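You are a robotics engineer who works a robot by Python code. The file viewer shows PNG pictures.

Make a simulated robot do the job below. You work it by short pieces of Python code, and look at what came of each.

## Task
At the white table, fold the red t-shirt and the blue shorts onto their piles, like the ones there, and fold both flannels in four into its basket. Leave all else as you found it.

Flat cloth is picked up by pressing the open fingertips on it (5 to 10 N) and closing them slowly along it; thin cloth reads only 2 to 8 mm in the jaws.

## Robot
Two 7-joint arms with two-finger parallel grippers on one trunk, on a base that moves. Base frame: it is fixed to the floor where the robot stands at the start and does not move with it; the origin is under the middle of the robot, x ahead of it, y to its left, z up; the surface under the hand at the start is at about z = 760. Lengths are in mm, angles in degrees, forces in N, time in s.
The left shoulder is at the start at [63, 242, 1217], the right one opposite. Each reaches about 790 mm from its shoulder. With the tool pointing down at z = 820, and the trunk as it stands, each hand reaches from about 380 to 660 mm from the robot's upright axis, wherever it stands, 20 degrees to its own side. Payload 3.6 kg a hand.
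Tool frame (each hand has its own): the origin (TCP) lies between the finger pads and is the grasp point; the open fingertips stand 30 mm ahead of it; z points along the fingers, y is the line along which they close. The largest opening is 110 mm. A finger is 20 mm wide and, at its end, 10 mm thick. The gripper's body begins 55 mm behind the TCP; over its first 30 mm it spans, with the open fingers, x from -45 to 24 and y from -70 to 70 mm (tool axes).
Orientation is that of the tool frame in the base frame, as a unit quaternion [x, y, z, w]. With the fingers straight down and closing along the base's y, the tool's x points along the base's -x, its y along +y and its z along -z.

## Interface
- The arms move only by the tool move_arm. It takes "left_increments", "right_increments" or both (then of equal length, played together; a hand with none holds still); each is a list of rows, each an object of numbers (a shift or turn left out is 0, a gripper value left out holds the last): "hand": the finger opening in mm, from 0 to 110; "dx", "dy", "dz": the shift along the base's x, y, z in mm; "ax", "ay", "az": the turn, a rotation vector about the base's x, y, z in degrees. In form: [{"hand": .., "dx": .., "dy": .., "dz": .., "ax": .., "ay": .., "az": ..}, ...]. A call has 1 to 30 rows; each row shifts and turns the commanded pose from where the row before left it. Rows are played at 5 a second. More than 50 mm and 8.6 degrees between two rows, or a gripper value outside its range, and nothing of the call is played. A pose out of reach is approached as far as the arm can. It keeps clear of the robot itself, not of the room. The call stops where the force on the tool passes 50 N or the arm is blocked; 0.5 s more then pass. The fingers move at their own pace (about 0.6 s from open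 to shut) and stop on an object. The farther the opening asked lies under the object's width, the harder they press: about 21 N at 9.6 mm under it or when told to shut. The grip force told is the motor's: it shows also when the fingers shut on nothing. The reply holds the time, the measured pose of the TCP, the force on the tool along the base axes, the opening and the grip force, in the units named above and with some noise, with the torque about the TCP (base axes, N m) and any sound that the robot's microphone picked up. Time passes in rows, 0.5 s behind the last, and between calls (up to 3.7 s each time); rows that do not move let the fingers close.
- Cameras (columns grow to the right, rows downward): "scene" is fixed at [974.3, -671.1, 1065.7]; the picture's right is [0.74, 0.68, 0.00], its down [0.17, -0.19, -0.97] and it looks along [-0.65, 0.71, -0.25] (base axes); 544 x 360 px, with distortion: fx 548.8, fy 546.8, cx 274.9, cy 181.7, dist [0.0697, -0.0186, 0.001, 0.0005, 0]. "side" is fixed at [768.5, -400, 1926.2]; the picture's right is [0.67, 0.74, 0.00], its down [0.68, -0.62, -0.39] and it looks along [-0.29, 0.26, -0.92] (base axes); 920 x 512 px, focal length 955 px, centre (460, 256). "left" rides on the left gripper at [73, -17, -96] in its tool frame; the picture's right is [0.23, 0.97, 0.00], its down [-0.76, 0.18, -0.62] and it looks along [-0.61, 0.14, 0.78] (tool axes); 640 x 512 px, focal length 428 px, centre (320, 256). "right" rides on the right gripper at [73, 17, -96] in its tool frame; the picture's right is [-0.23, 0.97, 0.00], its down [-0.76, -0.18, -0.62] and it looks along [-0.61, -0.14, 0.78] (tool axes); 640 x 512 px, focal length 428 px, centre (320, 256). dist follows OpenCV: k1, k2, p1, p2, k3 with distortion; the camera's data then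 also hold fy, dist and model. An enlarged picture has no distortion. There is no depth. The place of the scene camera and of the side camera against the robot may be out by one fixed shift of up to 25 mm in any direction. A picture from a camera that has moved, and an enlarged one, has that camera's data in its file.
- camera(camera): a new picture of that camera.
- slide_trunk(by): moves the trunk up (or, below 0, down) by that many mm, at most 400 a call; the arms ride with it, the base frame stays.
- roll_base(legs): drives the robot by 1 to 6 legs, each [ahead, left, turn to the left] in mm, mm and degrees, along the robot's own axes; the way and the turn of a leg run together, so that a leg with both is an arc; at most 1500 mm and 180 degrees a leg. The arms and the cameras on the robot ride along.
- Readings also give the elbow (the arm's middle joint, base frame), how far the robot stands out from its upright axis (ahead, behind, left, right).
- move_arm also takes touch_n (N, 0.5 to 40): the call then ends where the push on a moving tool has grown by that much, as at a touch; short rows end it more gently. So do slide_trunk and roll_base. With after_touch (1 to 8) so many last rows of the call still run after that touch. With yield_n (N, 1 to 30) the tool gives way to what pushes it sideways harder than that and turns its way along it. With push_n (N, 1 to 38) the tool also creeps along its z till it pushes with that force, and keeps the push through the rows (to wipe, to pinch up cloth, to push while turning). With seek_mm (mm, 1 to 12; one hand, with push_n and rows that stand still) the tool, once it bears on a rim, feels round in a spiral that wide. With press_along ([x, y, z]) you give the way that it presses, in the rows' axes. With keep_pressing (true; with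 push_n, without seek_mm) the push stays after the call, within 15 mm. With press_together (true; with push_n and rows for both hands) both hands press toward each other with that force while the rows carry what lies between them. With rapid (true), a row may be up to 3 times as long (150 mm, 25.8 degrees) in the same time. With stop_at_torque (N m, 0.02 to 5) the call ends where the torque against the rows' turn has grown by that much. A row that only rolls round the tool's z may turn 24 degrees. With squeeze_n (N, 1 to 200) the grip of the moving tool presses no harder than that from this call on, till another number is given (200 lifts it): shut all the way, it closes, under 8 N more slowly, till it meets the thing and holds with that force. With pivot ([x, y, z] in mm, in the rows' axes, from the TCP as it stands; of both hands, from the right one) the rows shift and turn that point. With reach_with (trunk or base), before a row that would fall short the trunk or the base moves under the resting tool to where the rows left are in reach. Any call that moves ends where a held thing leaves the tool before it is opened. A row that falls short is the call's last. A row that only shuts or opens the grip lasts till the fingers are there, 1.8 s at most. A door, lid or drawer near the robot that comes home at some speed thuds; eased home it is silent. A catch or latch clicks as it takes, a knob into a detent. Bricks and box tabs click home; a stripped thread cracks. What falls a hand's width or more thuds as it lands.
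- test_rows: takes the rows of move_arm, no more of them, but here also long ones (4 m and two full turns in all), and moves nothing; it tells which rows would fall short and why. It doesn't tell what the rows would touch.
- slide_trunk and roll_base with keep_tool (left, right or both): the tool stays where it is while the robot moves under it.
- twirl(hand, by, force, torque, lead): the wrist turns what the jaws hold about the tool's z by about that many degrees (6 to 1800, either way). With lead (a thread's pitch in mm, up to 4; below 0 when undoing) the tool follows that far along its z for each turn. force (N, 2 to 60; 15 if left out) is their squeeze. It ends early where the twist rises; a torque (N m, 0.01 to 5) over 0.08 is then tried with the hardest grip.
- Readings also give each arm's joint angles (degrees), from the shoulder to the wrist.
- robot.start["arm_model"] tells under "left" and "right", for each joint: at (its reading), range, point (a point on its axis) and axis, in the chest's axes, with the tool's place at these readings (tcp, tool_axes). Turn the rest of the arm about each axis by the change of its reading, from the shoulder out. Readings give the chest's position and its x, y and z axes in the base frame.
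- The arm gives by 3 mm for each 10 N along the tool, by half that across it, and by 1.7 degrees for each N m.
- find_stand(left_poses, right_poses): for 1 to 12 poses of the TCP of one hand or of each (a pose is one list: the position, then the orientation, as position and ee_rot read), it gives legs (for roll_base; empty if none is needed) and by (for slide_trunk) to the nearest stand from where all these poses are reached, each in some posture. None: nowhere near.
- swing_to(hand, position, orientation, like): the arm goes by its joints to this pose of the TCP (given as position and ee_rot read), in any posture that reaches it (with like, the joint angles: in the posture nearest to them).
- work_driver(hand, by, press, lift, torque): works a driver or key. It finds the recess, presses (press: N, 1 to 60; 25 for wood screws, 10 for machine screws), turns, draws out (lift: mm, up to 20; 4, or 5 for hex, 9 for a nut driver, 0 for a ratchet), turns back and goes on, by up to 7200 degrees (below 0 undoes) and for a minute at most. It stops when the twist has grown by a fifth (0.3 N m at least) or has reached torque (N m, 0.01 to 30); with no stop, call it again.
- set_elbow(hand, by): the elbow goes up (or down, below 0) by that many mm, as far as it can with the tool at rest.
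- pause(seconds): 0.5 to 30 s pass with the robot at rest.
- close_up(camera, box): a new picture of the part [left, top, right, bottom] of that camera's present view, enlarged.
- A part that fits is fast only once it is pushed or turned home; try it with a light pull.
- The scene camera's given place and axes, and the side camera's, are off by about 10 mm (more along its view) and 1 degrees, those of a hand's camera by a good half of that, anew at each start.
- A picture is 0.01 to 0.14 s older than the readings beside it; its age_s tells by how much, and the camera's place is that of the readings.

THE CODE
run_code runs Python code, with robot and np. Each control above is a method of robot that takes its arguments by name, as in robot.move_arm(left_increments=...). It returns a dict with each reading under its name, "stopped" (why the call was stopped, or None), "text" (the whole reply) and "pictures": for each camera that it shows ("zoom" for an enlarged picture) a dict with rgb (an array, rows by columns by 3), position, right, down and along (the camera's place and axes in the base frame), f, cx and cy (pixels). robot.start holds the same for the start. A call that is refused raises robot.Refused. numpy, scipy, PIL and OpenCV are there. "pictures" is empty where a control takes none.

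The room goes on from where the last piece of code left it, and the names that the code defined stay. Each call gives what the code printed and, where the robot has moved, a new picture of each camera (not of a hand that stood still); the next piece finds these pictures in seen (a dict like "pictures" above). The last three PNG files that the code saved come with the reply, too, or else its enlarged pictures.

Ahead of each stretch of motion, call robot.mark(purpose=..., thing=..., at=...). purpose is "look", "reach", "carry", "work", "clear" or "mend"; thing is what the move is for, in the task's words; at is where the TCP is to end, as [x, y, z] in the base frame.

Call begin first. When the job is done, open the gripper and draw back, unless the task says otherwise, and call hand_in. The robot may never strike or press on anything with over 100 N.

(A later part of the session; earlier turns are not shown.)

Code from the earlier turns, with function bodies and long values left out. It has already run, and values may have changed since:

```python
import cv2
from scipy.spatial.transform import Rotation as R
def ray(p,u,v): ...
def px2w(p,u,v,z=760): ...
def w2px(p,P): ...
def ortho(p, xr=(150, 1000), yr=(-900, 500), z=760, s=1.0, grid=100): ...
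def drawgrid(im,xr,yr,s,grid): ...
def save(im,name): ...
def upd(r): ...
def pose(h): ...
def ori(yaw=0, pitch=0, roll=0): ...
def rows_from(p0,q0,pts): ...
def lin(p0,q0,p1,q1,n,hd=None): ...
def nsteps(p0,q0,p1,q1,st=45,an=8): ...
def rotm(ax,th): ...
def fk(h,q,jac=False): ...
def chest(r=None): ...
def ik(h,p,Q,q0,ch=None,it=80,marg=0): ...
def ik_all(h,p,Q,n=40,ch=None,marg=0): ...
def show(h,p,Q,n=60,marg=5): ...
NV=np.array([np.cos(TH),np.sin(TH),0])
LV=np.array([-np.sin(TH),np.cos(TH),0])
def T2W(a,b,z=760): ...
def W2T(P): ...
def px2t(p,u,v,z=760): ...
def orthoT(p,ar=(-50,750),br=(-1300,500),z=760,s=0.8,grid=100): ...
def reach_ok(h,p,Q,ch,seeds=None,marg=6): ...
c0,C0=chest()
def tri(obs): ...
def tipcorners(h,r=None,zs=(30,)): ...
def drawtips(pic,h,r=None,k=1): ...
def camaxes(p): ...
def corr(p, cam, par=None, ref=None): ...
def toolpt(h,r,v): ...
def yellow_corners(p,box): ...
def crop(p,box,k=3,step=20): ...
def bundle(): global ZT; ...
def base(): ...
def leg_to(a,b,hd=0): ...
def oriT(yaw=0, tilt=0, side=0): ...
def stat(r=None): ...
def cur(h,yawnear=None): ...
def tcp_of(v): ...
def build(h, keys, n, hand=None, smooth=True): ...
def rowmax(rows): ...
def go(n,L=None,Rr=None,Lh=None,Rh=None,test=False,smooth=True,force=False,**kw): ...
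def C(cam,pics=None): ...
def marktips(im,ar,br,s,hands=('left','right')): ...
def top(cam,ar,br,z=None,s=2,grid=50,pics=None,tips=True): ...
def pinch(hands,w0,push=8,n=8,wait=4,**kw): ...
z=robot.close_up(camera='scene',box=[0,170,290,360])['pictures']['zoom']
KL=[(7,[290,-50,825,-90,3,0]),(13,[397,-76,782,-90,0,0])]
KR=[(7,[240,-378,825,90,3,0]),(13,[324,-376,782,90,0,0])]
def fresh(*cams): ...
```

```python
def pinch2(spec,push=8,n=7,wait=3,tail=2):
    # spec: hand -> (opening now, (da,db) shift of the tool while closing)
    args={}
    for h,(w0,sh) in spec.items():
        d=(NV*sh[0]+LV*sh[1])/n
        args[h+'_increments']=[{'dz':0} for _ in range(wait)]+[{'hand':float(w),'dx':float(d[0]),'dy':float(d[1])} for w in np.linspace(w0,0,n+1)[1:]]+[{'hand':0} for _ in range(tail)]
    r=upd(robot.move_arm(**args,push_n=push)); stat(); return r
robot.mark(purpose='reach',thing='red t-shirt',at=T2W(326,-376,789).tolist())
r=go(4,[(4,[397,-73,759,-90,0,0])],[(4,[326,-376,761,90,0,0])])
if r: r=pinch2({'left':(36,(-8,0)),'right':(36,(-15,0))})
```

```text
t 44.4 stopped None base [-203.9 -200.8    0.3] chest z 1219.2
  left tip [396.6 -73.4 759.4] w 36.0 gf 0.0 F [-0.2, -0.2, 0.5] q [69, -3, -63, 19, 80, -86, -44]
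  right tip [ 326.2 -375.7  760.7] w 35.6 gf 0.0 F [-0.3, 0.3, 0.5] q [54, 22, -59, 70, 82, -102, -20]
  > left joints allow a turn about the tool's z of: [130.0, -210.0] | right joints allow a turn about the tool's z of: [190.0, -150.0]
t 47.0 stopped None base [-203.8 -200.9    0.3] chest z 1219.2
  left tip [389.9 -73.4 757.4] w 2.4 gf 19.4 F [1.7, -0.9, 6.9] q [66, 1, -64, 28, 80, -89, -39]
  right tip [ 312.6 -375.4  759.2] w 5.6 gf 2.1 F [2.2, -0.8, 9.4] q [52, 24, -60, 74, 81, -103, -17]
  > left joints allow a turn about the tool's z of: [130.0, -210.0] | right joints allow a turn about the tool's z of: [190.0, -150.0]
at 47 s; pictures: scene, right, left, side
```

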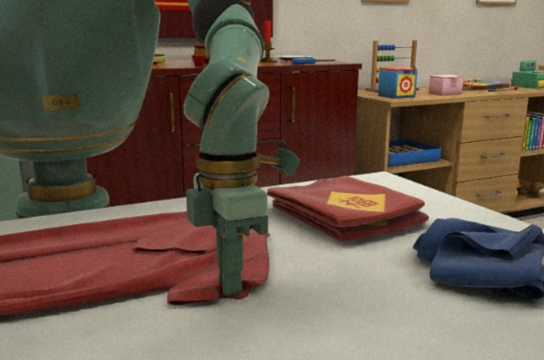

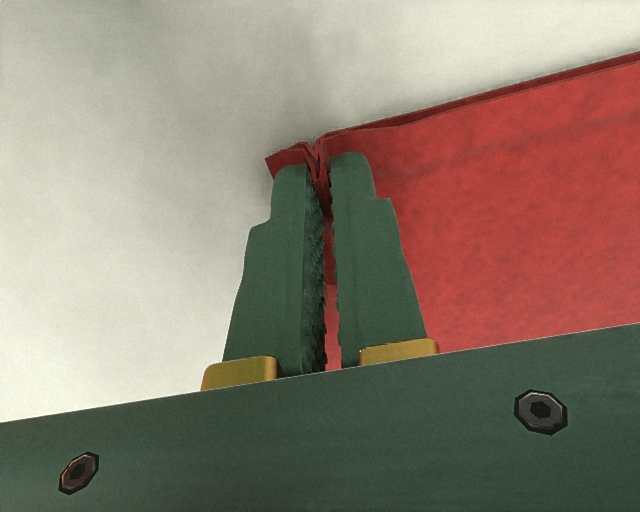

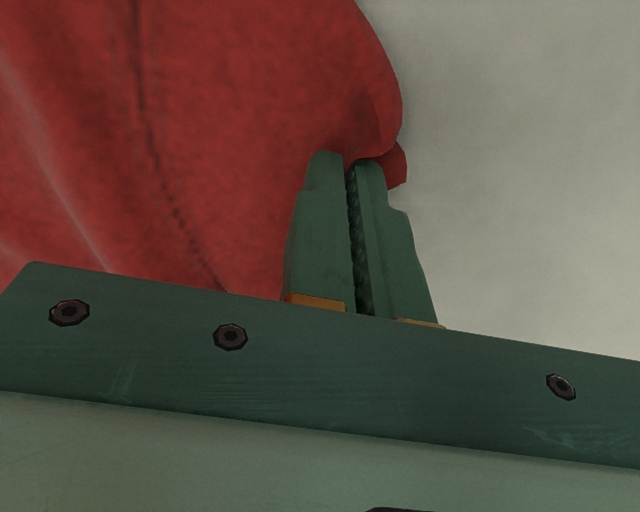

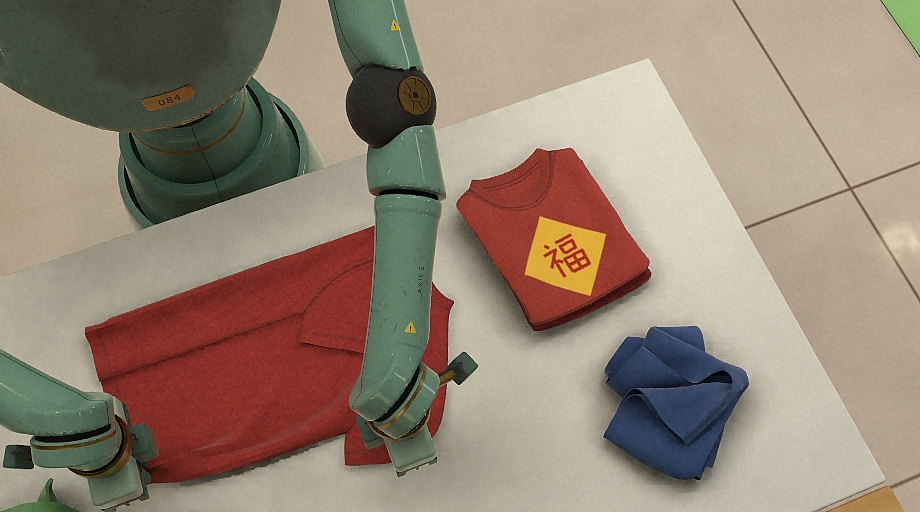

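```python
robot.mark(purpose='work',thing='red t-shirt',at=T2W(165,-73,802).tolist())
KL=[(2,[388,-73,762,-90,0,0]),(6,[355,-73,825,-90,4,0]),(10,[285,-73,855,-90,12,0]),(14,[215,-73,828,-90,20,0]),(18,[180,-73,782,-90,24,0])]
KR=[(2,[312,-375.5,763,90,0,0]),(6,[303,-375.5,780,90,5,0]),(10,[285,-375.5,788,90,14,0]),(14,[268,-375.5,784,90,22,0]),(18,[256,-375.5,778,90,28,0])]
r=go(18,KL,KR,[(1,0)],[(1,0)])
F=fresh('side'); save(top('side',(50,420),(-480,120),s=2,pics=F),'z1.png')
```

```text
t 51.1 stopped None base [-203.9 -200.8    0.3] chest z 1219.5
  left tip [178.2 -72.1 778.6] w 2.4 gf 19.2 F [0.2, 0.0, 0.5] q [40, 37, -77, 120, 49, -104, 20]
  right tip [ 253.7 -375.9  774.5] w 3.6 gf 21.9 F [-0.3, 0.0, 0.1] q [36, 39, -64, 111, 45, -90, 1]
  > left joints allow a turn about the tool's z of: [230.0, -200.0] | right joints allow a turn about the tool's z of: [190.0, -220.0]
at 51 s; pictures: scene, right, left, side, z1.png
```

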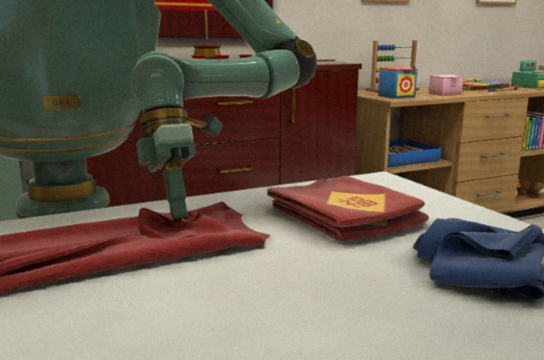

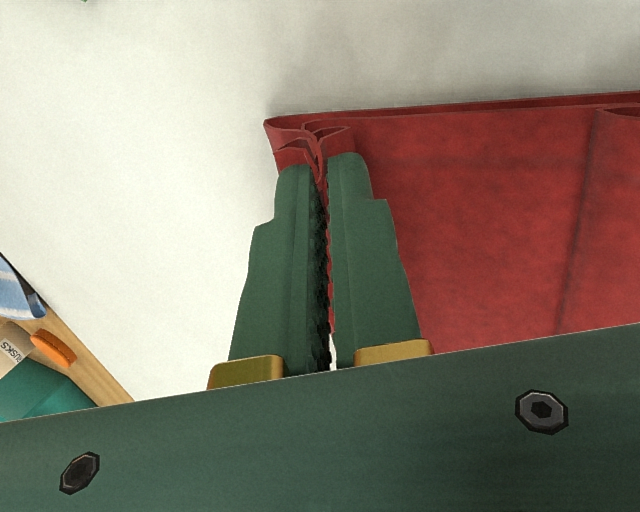

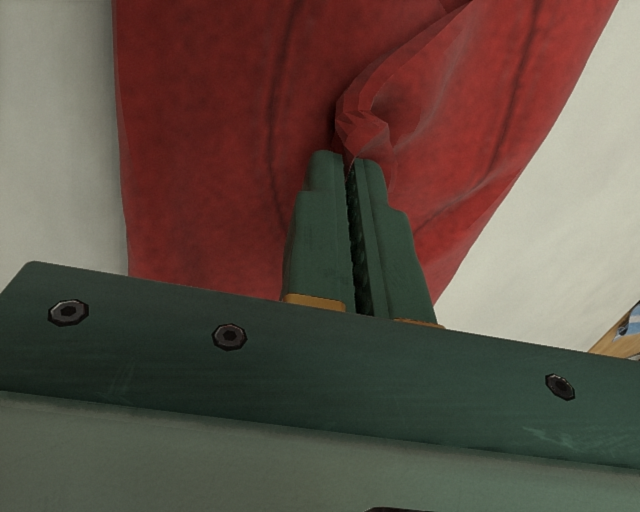

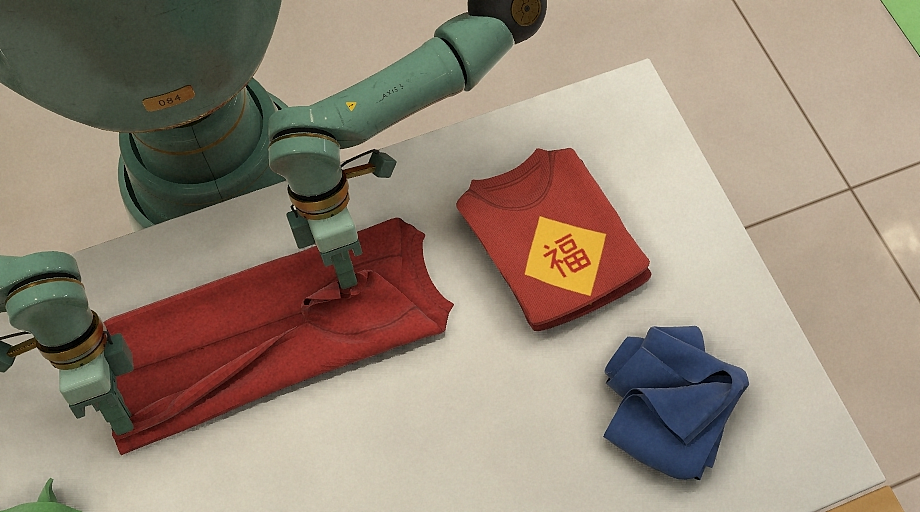

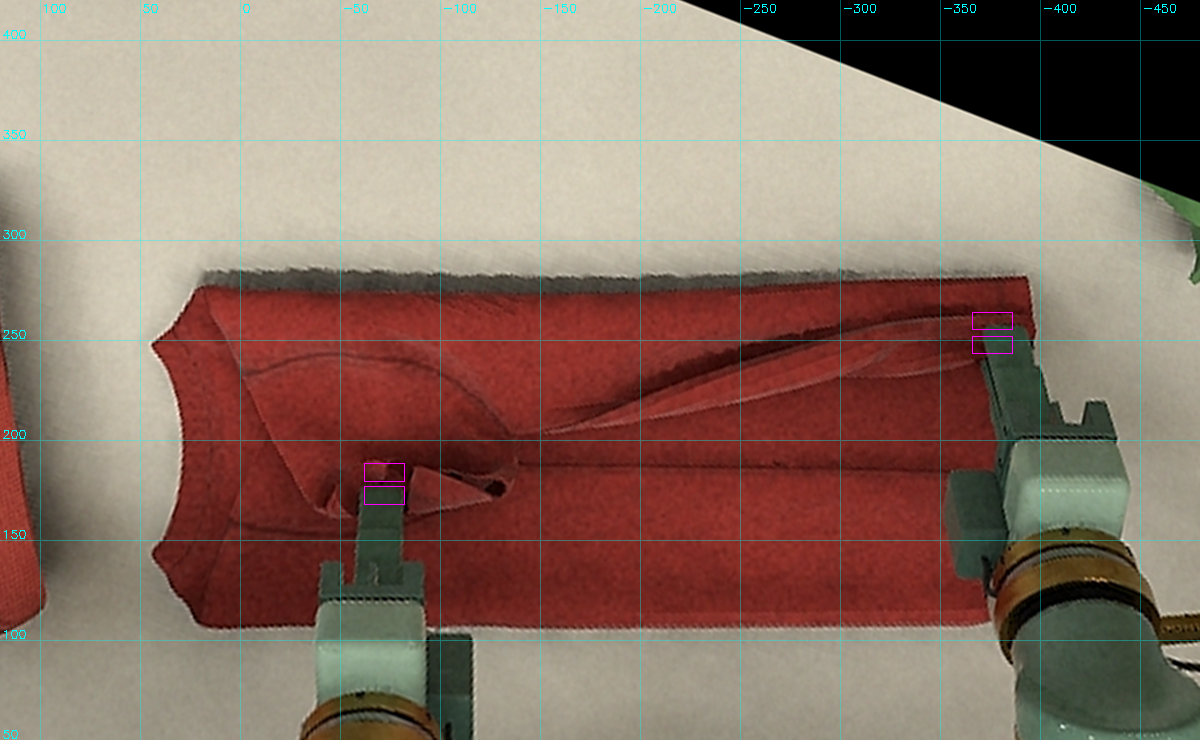

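```python
robot.mark(purpose='clear',thing='red t-shirt',at=T2W(205,-376,840).tolist())
KL=[(3,[165,-72,781,-90,14,0]),(7,[135,-72,786,-90,4,0]),(10,[128,-68,815,-90,0,0])]
KR=[(3,[240,-376,777,90,14,0]),(7,[205,-376,779,90,4,0]),(10,[198,-376,815,90,0,0])]
r=go(10,KL,KR,[(1,12),(3,28)],[(1,12),(3,28)])
F=fresh('side'); save(top('side',(50,420),(-480,120),s=2,pics=F),'z1.png')
```

```text
t 53.7 stopped None base [-203.9 -200.8    0.3] chest z 1219.5
  left tip [127.7 -67.9 814.5] w 28.4 gf 0.2 F [0.1, -0.1, -0.2] q [49, 37, -74, 122, 90, -118, 27]
  right tip [ 198.2 -375.9  814.6] w 27.6 gf 0.0 F [-0.4, -0.3, -0.1] q [47, 39, -63, 111, 91, -116, 10]
  > left joints allow a turn about the tool's z of: [190.0, -140.0] | right joints allow a turn about the tool's z of: [160.0, -180.0]
at 54 s; pictures: scene, right, left, side, z1.png
```

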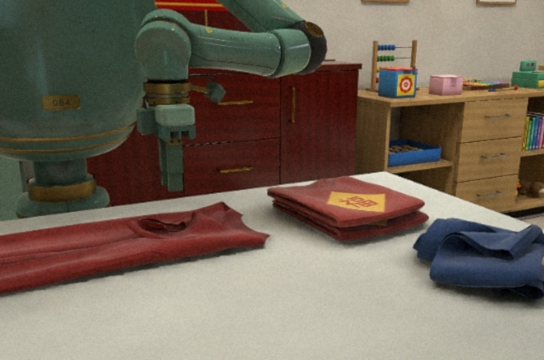

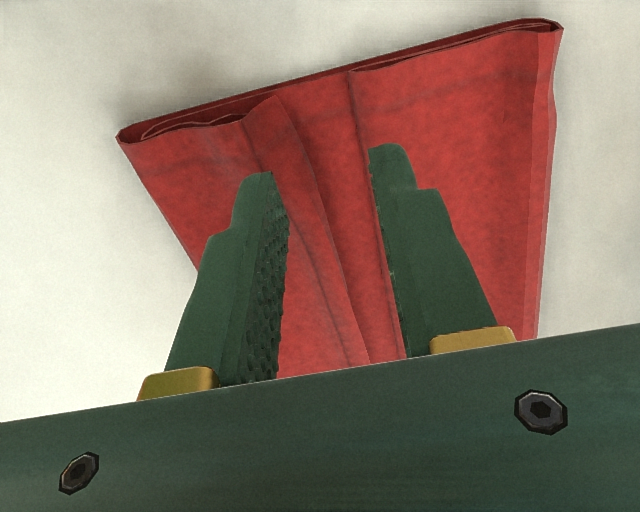

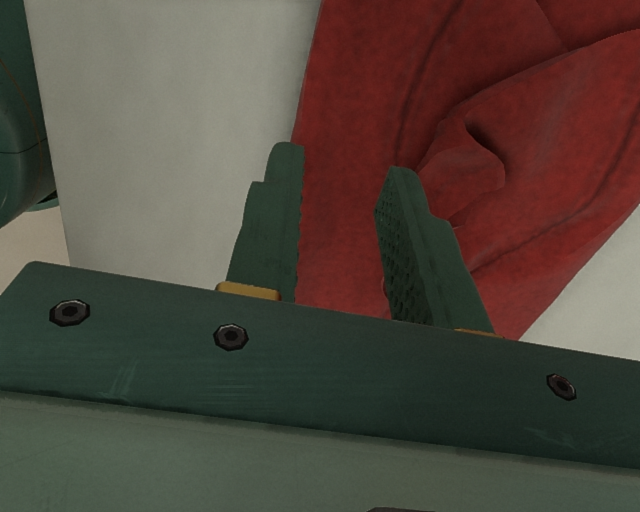

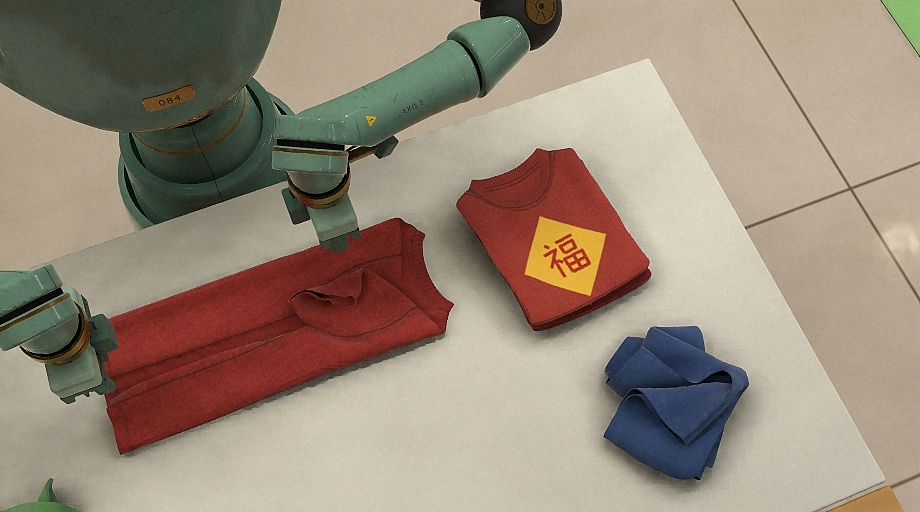

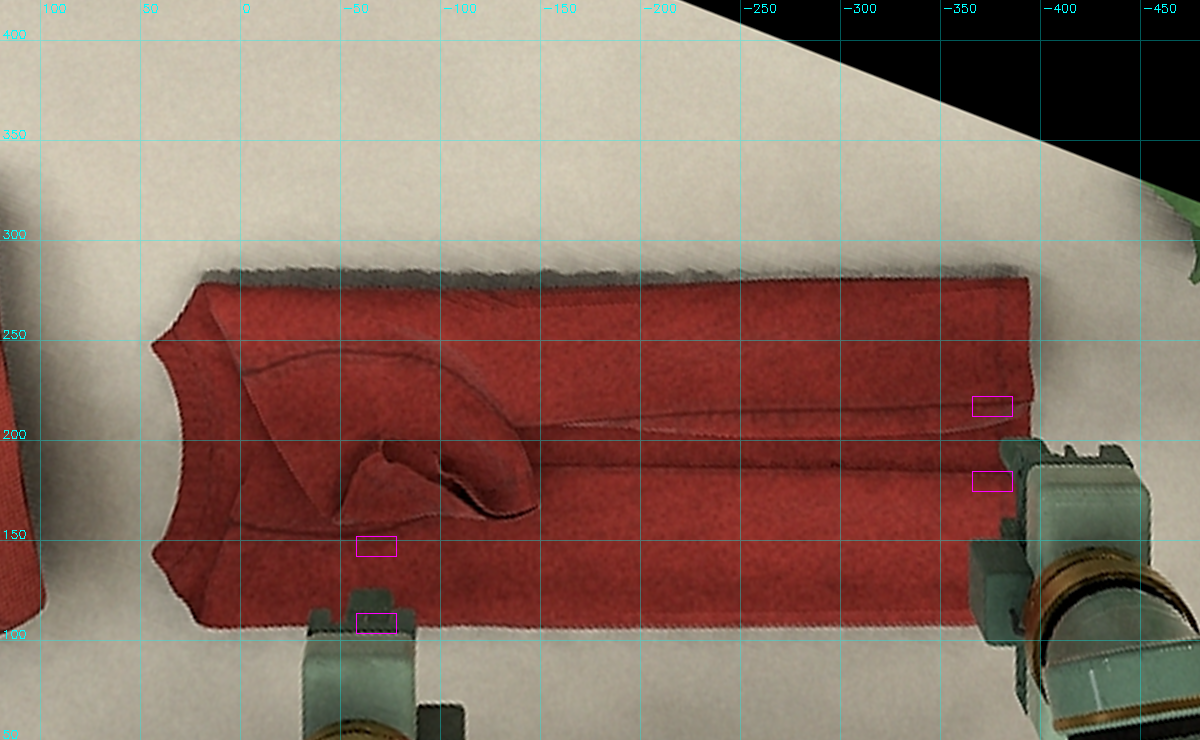

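```python
z=robot.close_up(camera='scene',box=[110,185,280,285])['pictures']['zoom']; save(cv2.resize(z['rgb'],None,fx=2,fy=2,interpolation=cv2.INTER_CUBIC),'z1.png')
z2=robot.close_up(camera='side',box=[270,240,440,345])['pictures']['zoom']; save(z2['rgb'],'z2.png')
X,res=tri([(C('side'),(356,303)),(C('left'),(503,186))]); print(W2T(X),res)
```

```text
[207.5 -71.6 776.5] [1. 1.]
at 54 s; pictures: z1.png, z2.png
```

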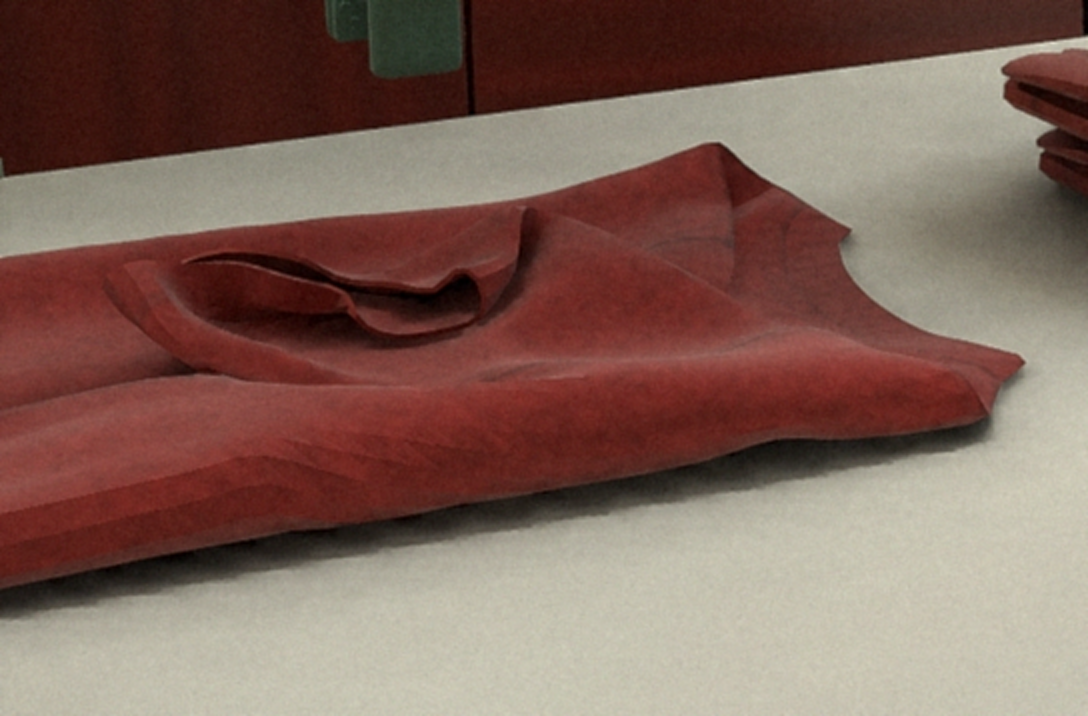

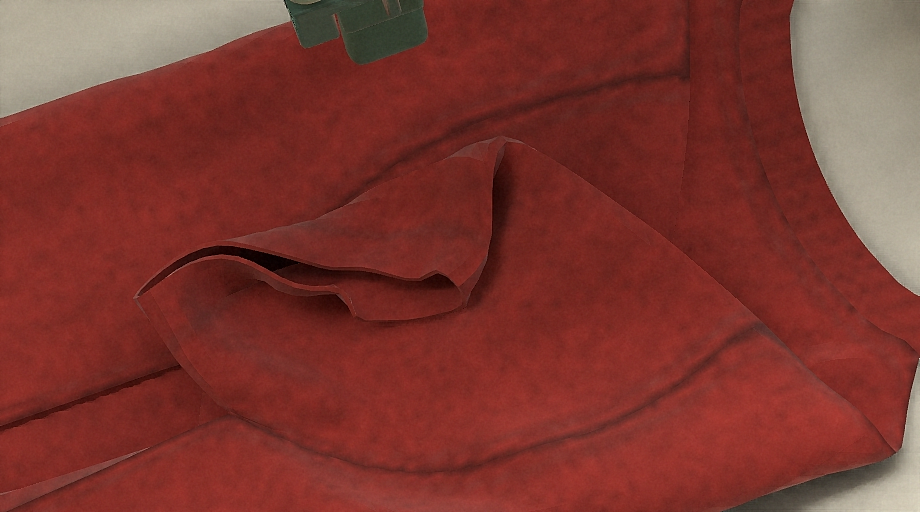

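```python
def chest_at(a,b,hd=0,dz=0):
    Rz=R.from_euler('z',hd-20.9,degrees=True).as_matrix()
    return T2W(a,b,0)+Rz@np.array([43.5,0,1219+dz]), Rz@C0
def chk(h,v,stand,seed=None):
    p,Q=tcp_of(np.r_[v,np.zeros(6-len(v))]); s=reach_ok(h,p,Q,chest_at(*stand),seeds=seed or [[48,40,-65,93,84,-100,-12],[48,40,-65,93,84,-100,80],[48,40,-65,93,84,-100,-100],[80,10,-80,70,90,-100,80],[80,10,-80,70,90,-100,-100],[100,50,-80,106,150,-130,30]])
    return None if s is None else (np.round(s[0]).astype(int).tolist(),W2T(s[1][3]).round().tolist())
for bb in (-290,-310,-330):
    print(bb,chk('left',[135,-369,758,0,10,0],(-204,bb)),chk('right',[252,-369,758,180,-10,0],(-204,bb)))
for bb in (-100,-70,-40,0):
    print(bb,chk('left',[135,10,765,0,10,0],(-204,bb)),chk('right',[252,10,765,180,-10,0],(-204,bb)))
robot.mark(purpose='work',thing='red t-shirt',at=T2W(125,-76,800).tolist())
KL=[(4,[205,-76,808,-90,0,0]),(7,[232,-78,769,-90,0,0]),(11,[175,-77,769,-90,0,0]),(15,[122,-74,773,-90,0,0]),(18,[122,-76,815,-80,0,0])]
r=go(18,KL,None,[(1,20),(3,8)])
F=fresh('side'); save(top('side',(50,420),(-480,120),s=2,pics=F),'z1.png')
```

```text
-290 ([36, -3, -73, 90, 59, -121, 116], [17.0, -92.0, 950.0]) ([56, 14, -71, 72, 94, -109, -92], [100.0, -582.0, 1024.0])
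-310 ([35, 1, -73, 94, 60, -122, 116], [15.0, -93.0, 946.0]) ([57, 11, -71, 69, 94, -109, -92], [103.0, -585.0, 1024.0])
-330 ([35, 4, -72, 97, 61, -122, 116], [13.0, -94.0, 944.0]) ([57, 8, -72, 66, 93, -109, -91], [106.0, -587.0, 1025.0])
-100 ([32, 31, -67, 118, 64, -116, 109], [-12.0, 278.0, 965.0]) None
-70 ([33, 25, -68, 115, 64, -119, 112], [-4.0, 280.0, 957.0]) ([62, -16, -72, 37, 88, -103, -97], [103.0, -198.0, 1056.0])
-40 ([33, 20, -69, 112, 64, -122, 114], [3.0, 282.0, 950.0]) ([60, -9, -72, 48, 90, -106, -93], [108.0, -207.0, 1043.0])
0 ([34, 13, -71, 106, 64, -123, 117], [11.0, 284.0, 946.0]) ([59, 0, -72, 59, 92, -109, -90], [110.0, -211.0, 1033.0])
t 57.8 stopped None base [-203.9 -200.8    0.3] chest z 1219.1
  left tip [122.2 -76.5 815.7] w 7.2 gf 0.0 F [0.1, 0.0, -0.1] q [49, 36, -74, 122, 90, -119, 39]
  right tip [ 198.5 -375.9  814.8] w 27.6 gf 0.0 F [-0.1, -0.2, 0.0] q [47, 39, -63, 111, 92, -117, 10]
  > left joints allow a turn about the tool's z of: [210.0, -130.0]
at 58 s; pictures: scene, left, side, z1.png
```

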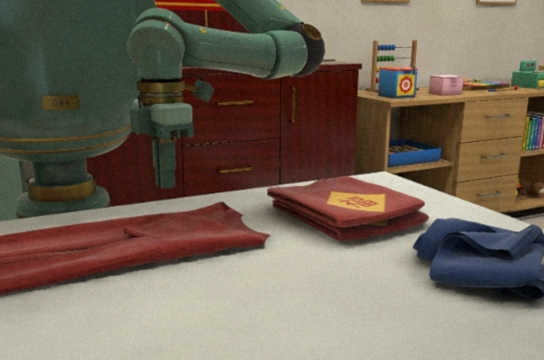

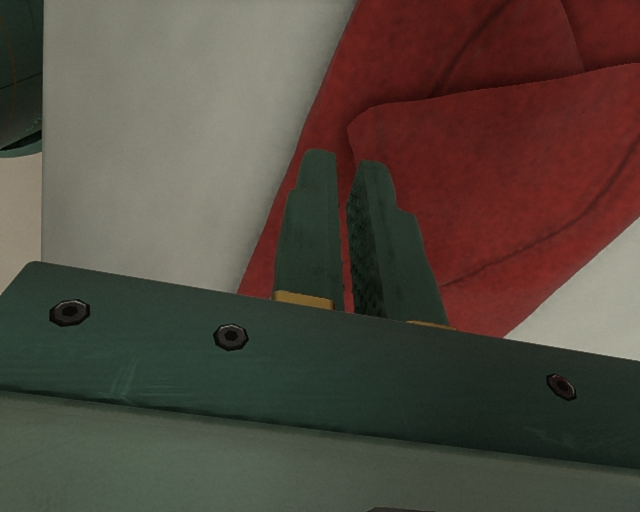

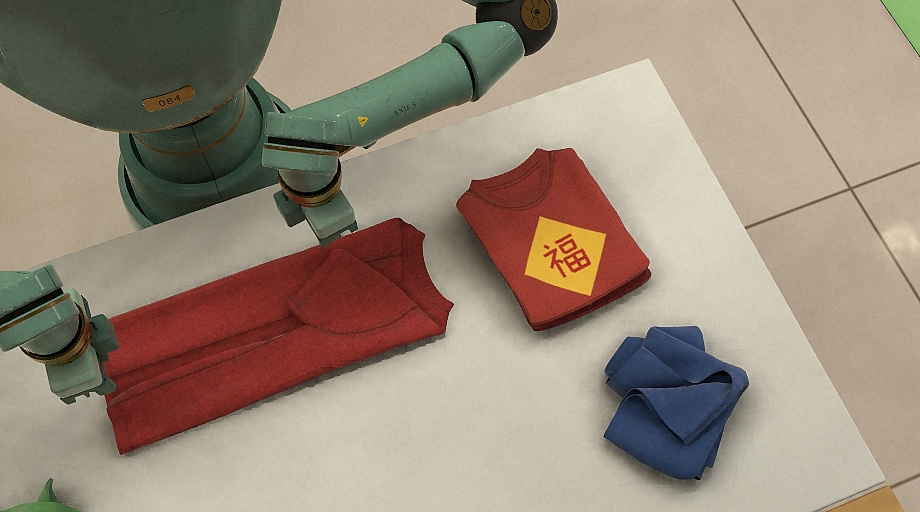

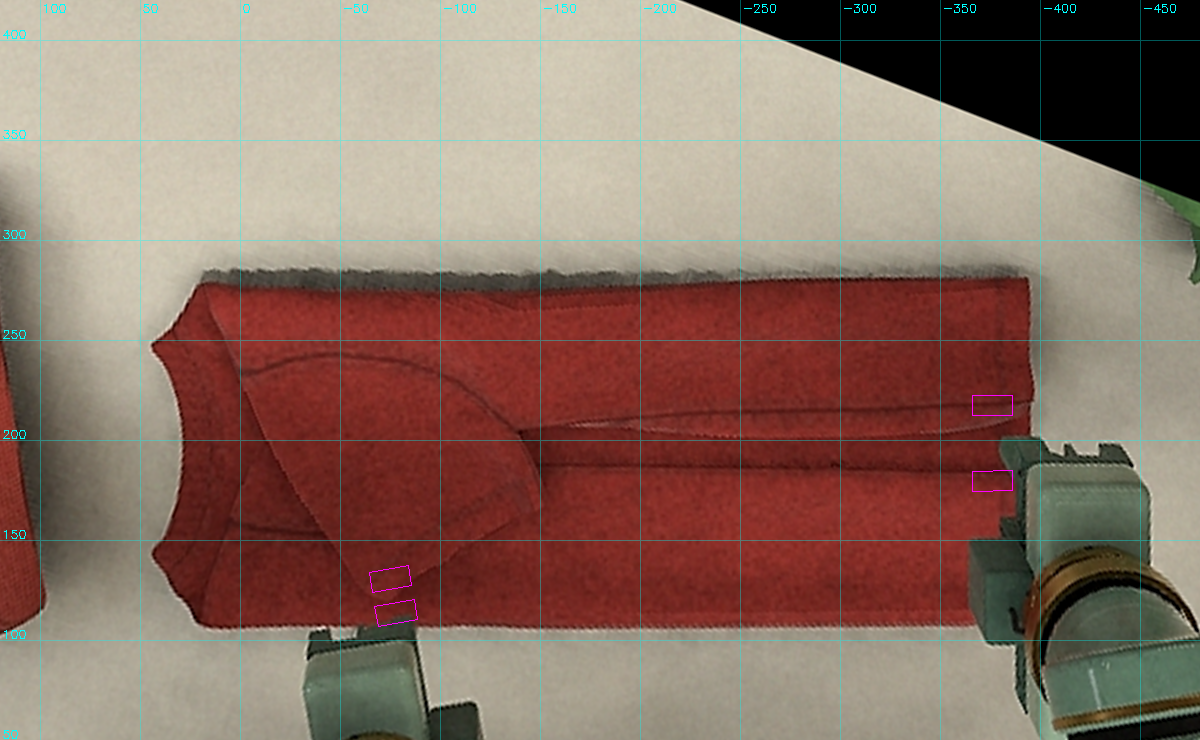

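```python
robot.mark(purpose='reach',thing='red t-shirt',at=T2W(255,-369,815).tolist())
upd(robot.roll_base(legs=[leg_to(-204,-295)])); stat()
KL=[(8,[120,-260,815,-35,6,0]),(16,[135,-368,787,0,10,0])]; KR=[(8,[255,-420,815,145,-6,0]),(16,[257,-368,787,180,-10,0])]
r=go(16,KL,KR,[(1,10),(8,34)],[(1,28),(8,34)])
if r:
    F=fresh('left','right'); save(np.hstack([top('left',(60,330),(-470,-280),s=3,pics=F,z=763),top('right',(60,330),(-470,-280),s=3,pics=F,z=763)]),'z1.png')
```

```text
t 59.6 stopped None base [-205.4 -296.2   -0.3] chest z 1219.0
  left tip [ 123.2 -172.2  815.5] w 7.2 gf 0.1 F [-0.1, -0.1, 0.1] q [49, 36, -74, 122, 90, -119, 38]
  right tip [ 197.9 -471.8  815.1] w 27.6 gf 0.1 F [-0.1, 0.2, -0.2] q [47, 39, -63, 111, 92, -117, 10]
t 63.3 stopped None base [-205.4 -296.3   -0.3] chest z 1219.1
  left tip [ 134.8 -367.6  787. ] w 33.6 gf 0.1 F [0.1, 0.2, -0.1] q [47, 0, -81, 95, 72, -122, 127]
  right tip [ 256.9 -368.7  787.2] w 33.6 gf 0.0 F [-0.2, -0.1, -0.1] q [54, 12, -62, 74, 95, -121, -87]
  > left joints allow a turn about the tool's z of: [300.0, -60.0] | right joints allow a turn about the tool's z of: [260.0, -80.0]
at 63 s; pictures: scene, right, left, side, z1.png
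```

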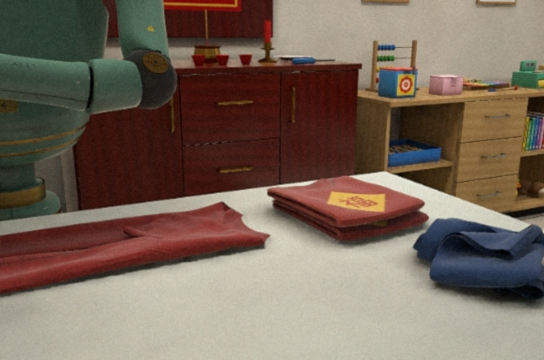

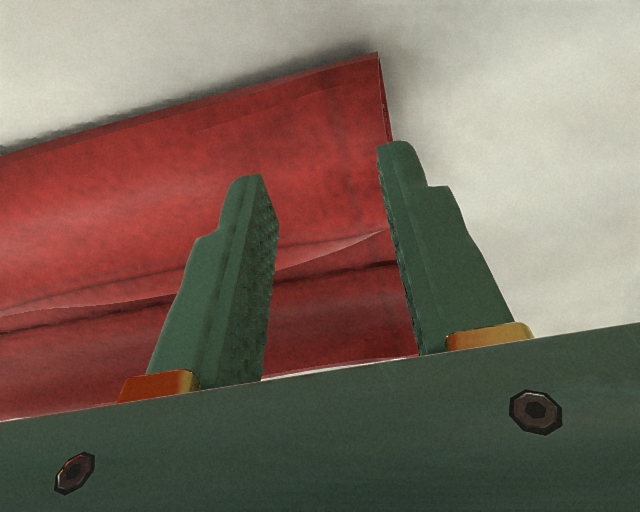

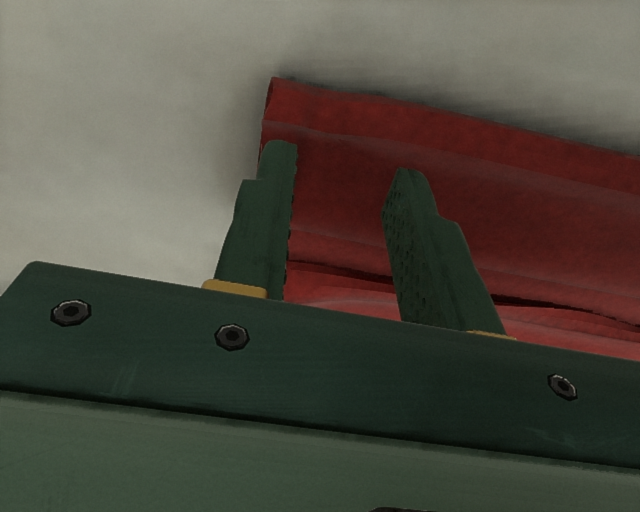

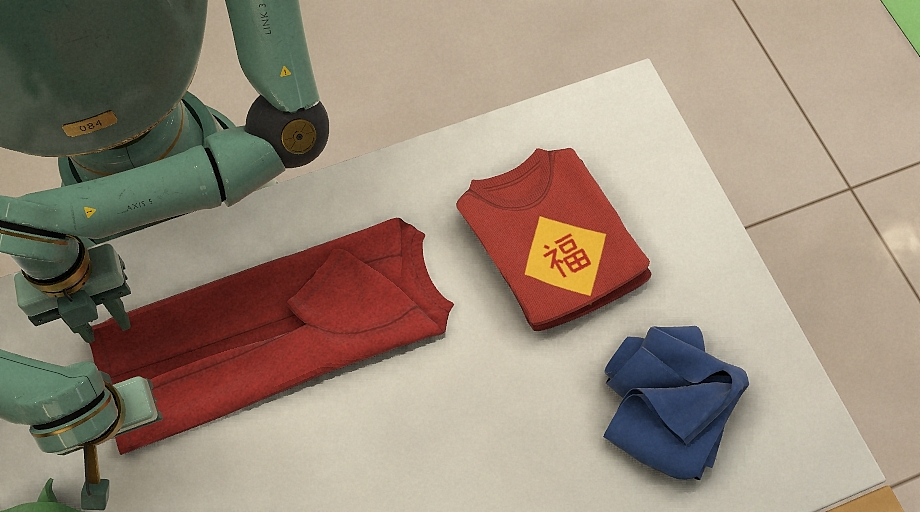

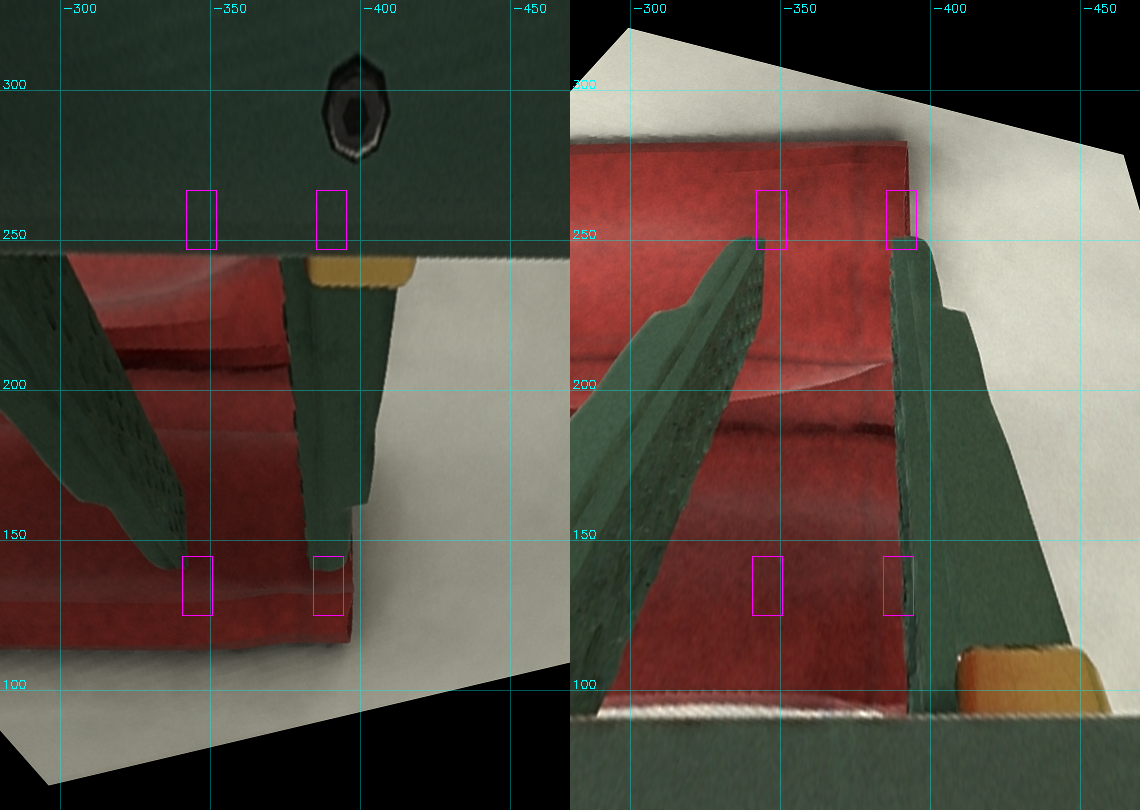

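```python
robot.mark(purpose='reach',thing='red t-shirt',at=T2W(255,-362,792).tolist())
r=go(4,[(4,[140,-366,763,0,6,0])],[(4,[255,-362,765,180,-6,0])],[(1,42)],[(1,42)])
if r:
    r=pinch2({'left':(42,(0,16)),'right':(42,(0,16))},push=9,n=8,wait=4)
    za=robot.close_up(camera='left',box=[230,60,450,236])['pictures']['zoom']; zb=robot.close_up(camera='right',box=[210,60,430,236])['pictures']['zoom']
    save(np.hstack([za['rgb'],zb['rgb']]),'z1.png')
```

```text
t 64.6 stopped None base [-205.4 -296.3   -0.3] chest z 1219.2
  left tip [ 139.7 -366.2  763.6] w 42.4 gf 0.0 F [-0.1, 0.0, 1.0] q [46, 0, -80, 89, 71, -116, 120]
  right tip [ 254.9 -361.7  764.9] w 41.6 gf 0.1 F [-0.2, -0.3, 0.7] q [51, 12, -63, 76, 86, -115, -89]
  > left joints allow a turn about the tool's z of: [300.0, -60.0] | right joints allow a turn about the tool's z of: [260.0, -80.0]
t 67.5 stopped None base [-205.4 -296.3   -0.3] chest z 1219.2
  left tip [ 140.5 -352.5  761.1] w 8.4 gf 5.4 F [-0.5, -2.9, 9.4] q [45, 3, -80, 92, 71, -115, 119]
  right tip [ 255.  -346.3  762.6] w 8.8 gf 5.5 F [-0.7, -2.4, 8.3] q [52, 10, -64, 73, 85, -114, -90]
  > left joints allow a turn about the tool's z of: [300.0, -70.0] | right joints allow a turn about the tool's z of: [270.0, -80.0]
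at 68 s; pictures: scene, right, left, side, z1.png
```

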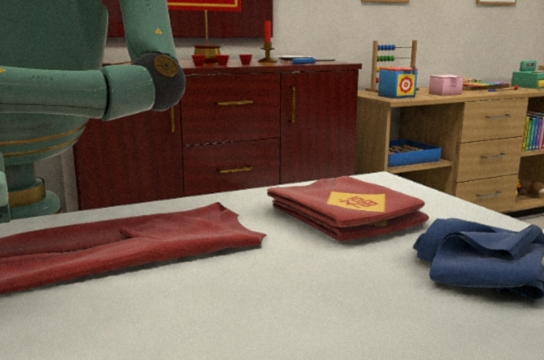

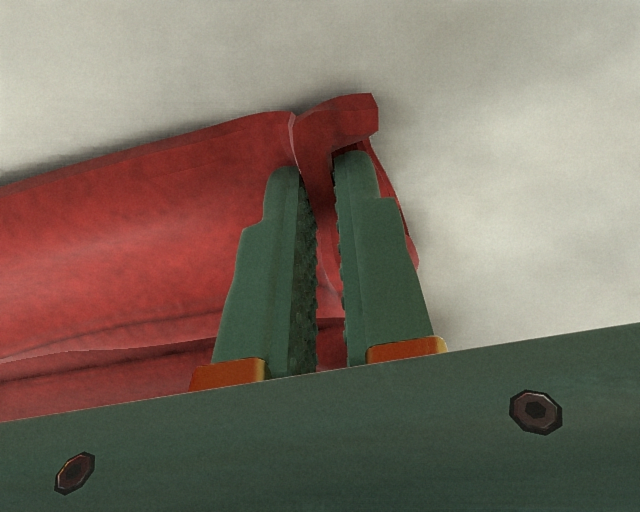

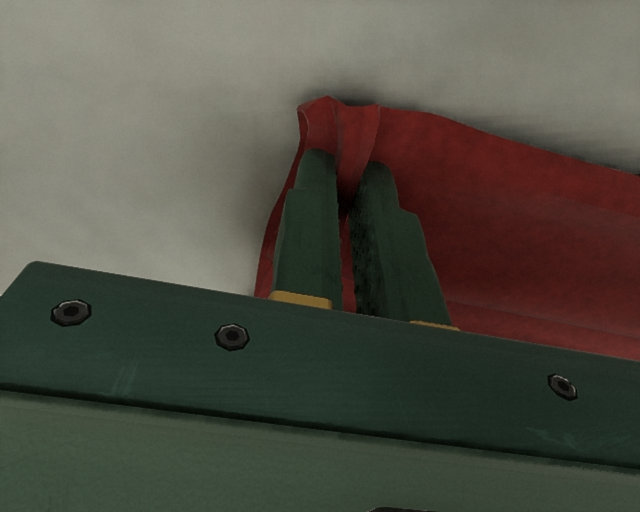

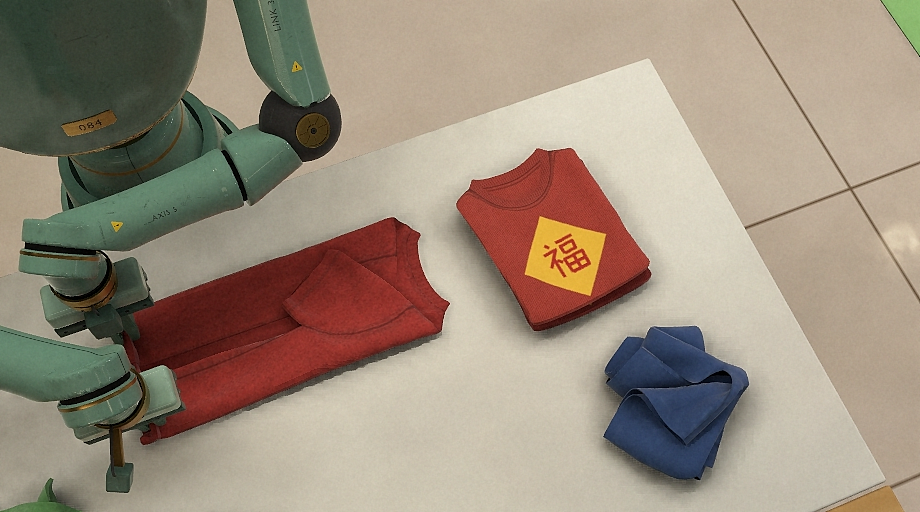

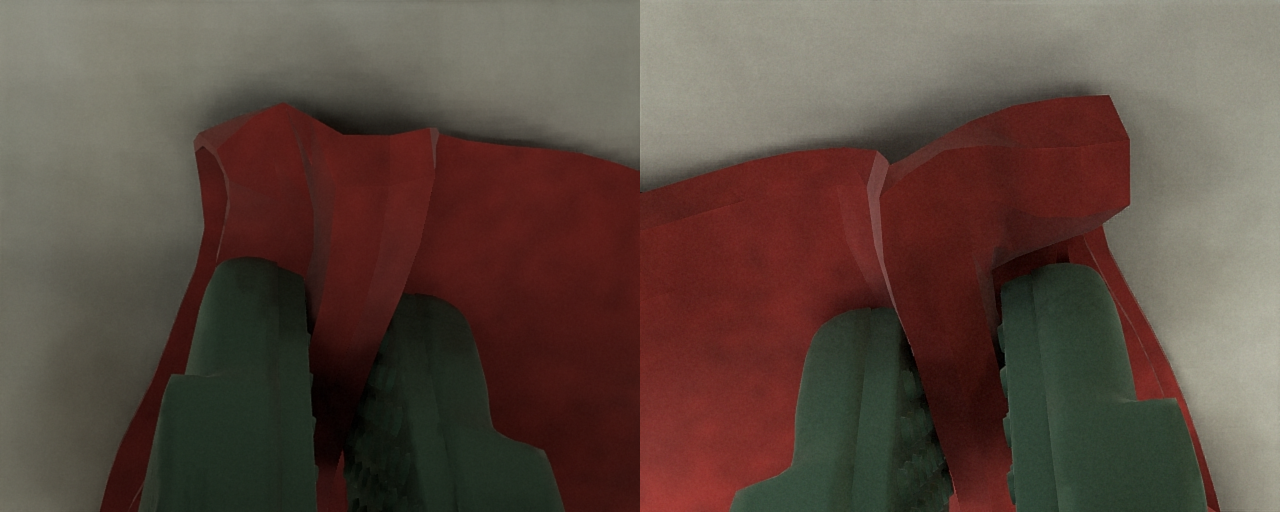

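```python
robot.mark(purpose='work',thing='red t-shirt',at=T2W(255,-295,895).tolist())
KL=[(2,[140,-352,764,0,6,0]),(6,[140,-340,815,0,6,0]),(10,[140,-300,865,0,6,0])]
KR=[(2,[255,-346,765,180,-6,0]),(6,[255,-335,815,180,-6,0]),(10,[255,-297,865,180,-6,0])]
r=go(10,KL,KR,[(1,0)],[(1,0)])
```

```text
t 70.5 stopped None base [-205.4 -296.3   -0.3] chest z 1219.0
  left tip [ 139.7 -297.4  861.4] w 8.0 gf 5.7 F [0.2, -0.1, 0.2] q [56, 12, -78, 112, 97, -135, 140]
  right tip [ 254.7 -296.   860.7] w 8.4 gf 4.9 F [-0.3, 0.2, -0.1] q [62, 5, -66, 78, 103, -128, -71]
  > left joints allow a turn about the tool's z of: [320.0, -30.0] | right joints allow a turn about the tool's z of: [250.0, -100.0]
at 71 s; pictures: scene, right, left, side
```

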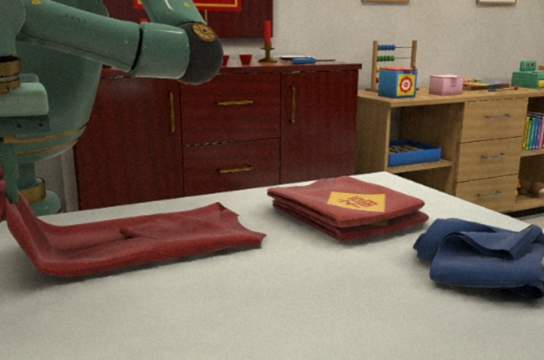

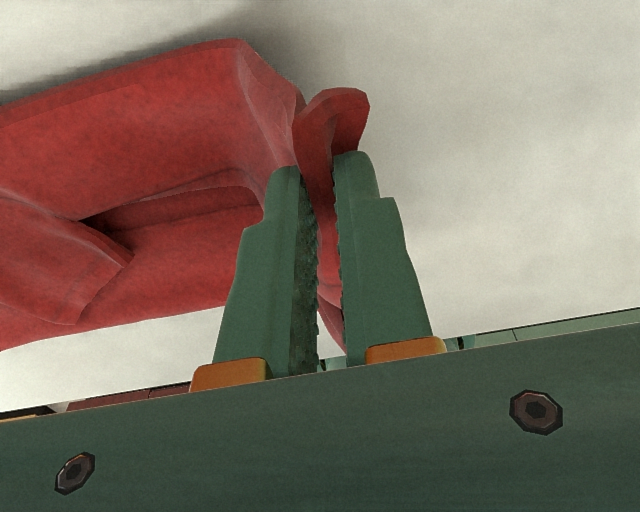

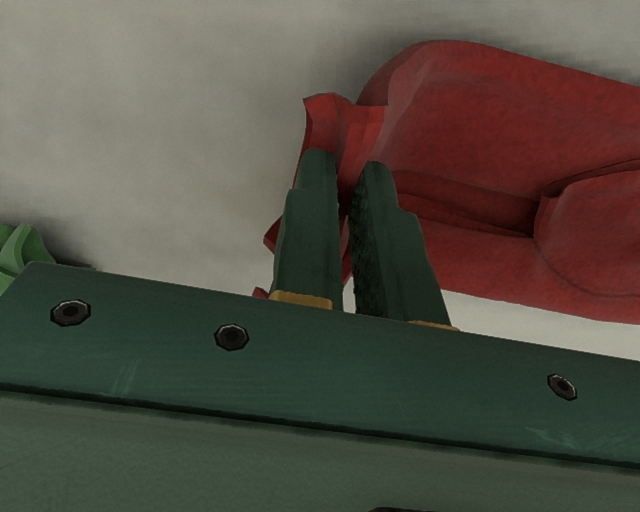

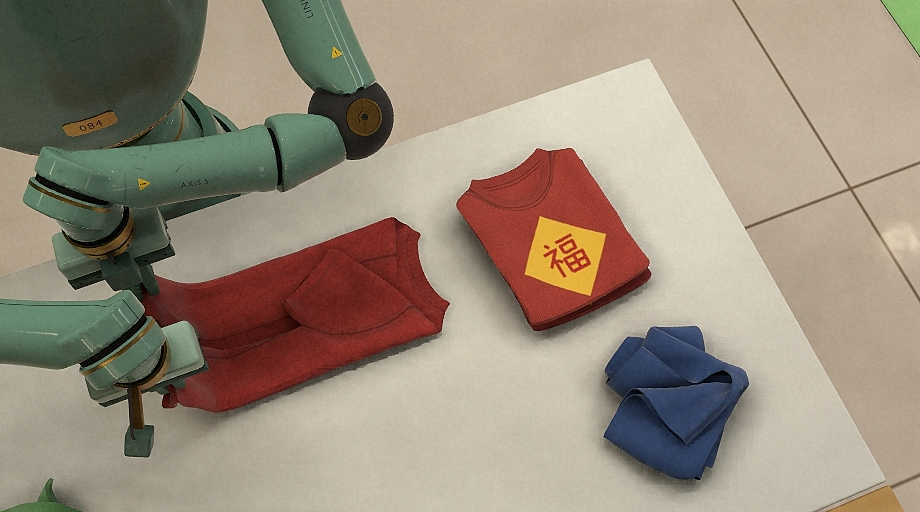

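```python
robot.mark(purpose='work',thing='red t-shirt',at=T2W(255,-30,805).tolist())
upd(robot.roll_base(legs=[leg_to(-205,-80,-0.3)])); stat()
F=fresh('side','scene'); save(F['scene']['rgb'],'z1.png')
print(cur('left'),cur('right'))
```

```text
t 72.8 stopped None base [-207.8  -81.8   -0.1] chest z 1219.0
  left tip [139.2 -81.  861.2] w 8.0 gf 5.3 F [0.3, -0.2, 0.1] q [56, 12, -78, 112, 97, -135, 140]
  right tip [253.6 -79.8 860.9] w 8.4 gf 4.9 F [-0.4, 0.0, -0.1] q [62, 5, -66, 78, 103, -128, -71]
[139.2 -81.  861.2   0.4   5.9   0.4] [253.6 -79.8 860.9 180.2  -6.2   0. ]
at 73 s; pictures: scene, right, left, side, z1.png
```

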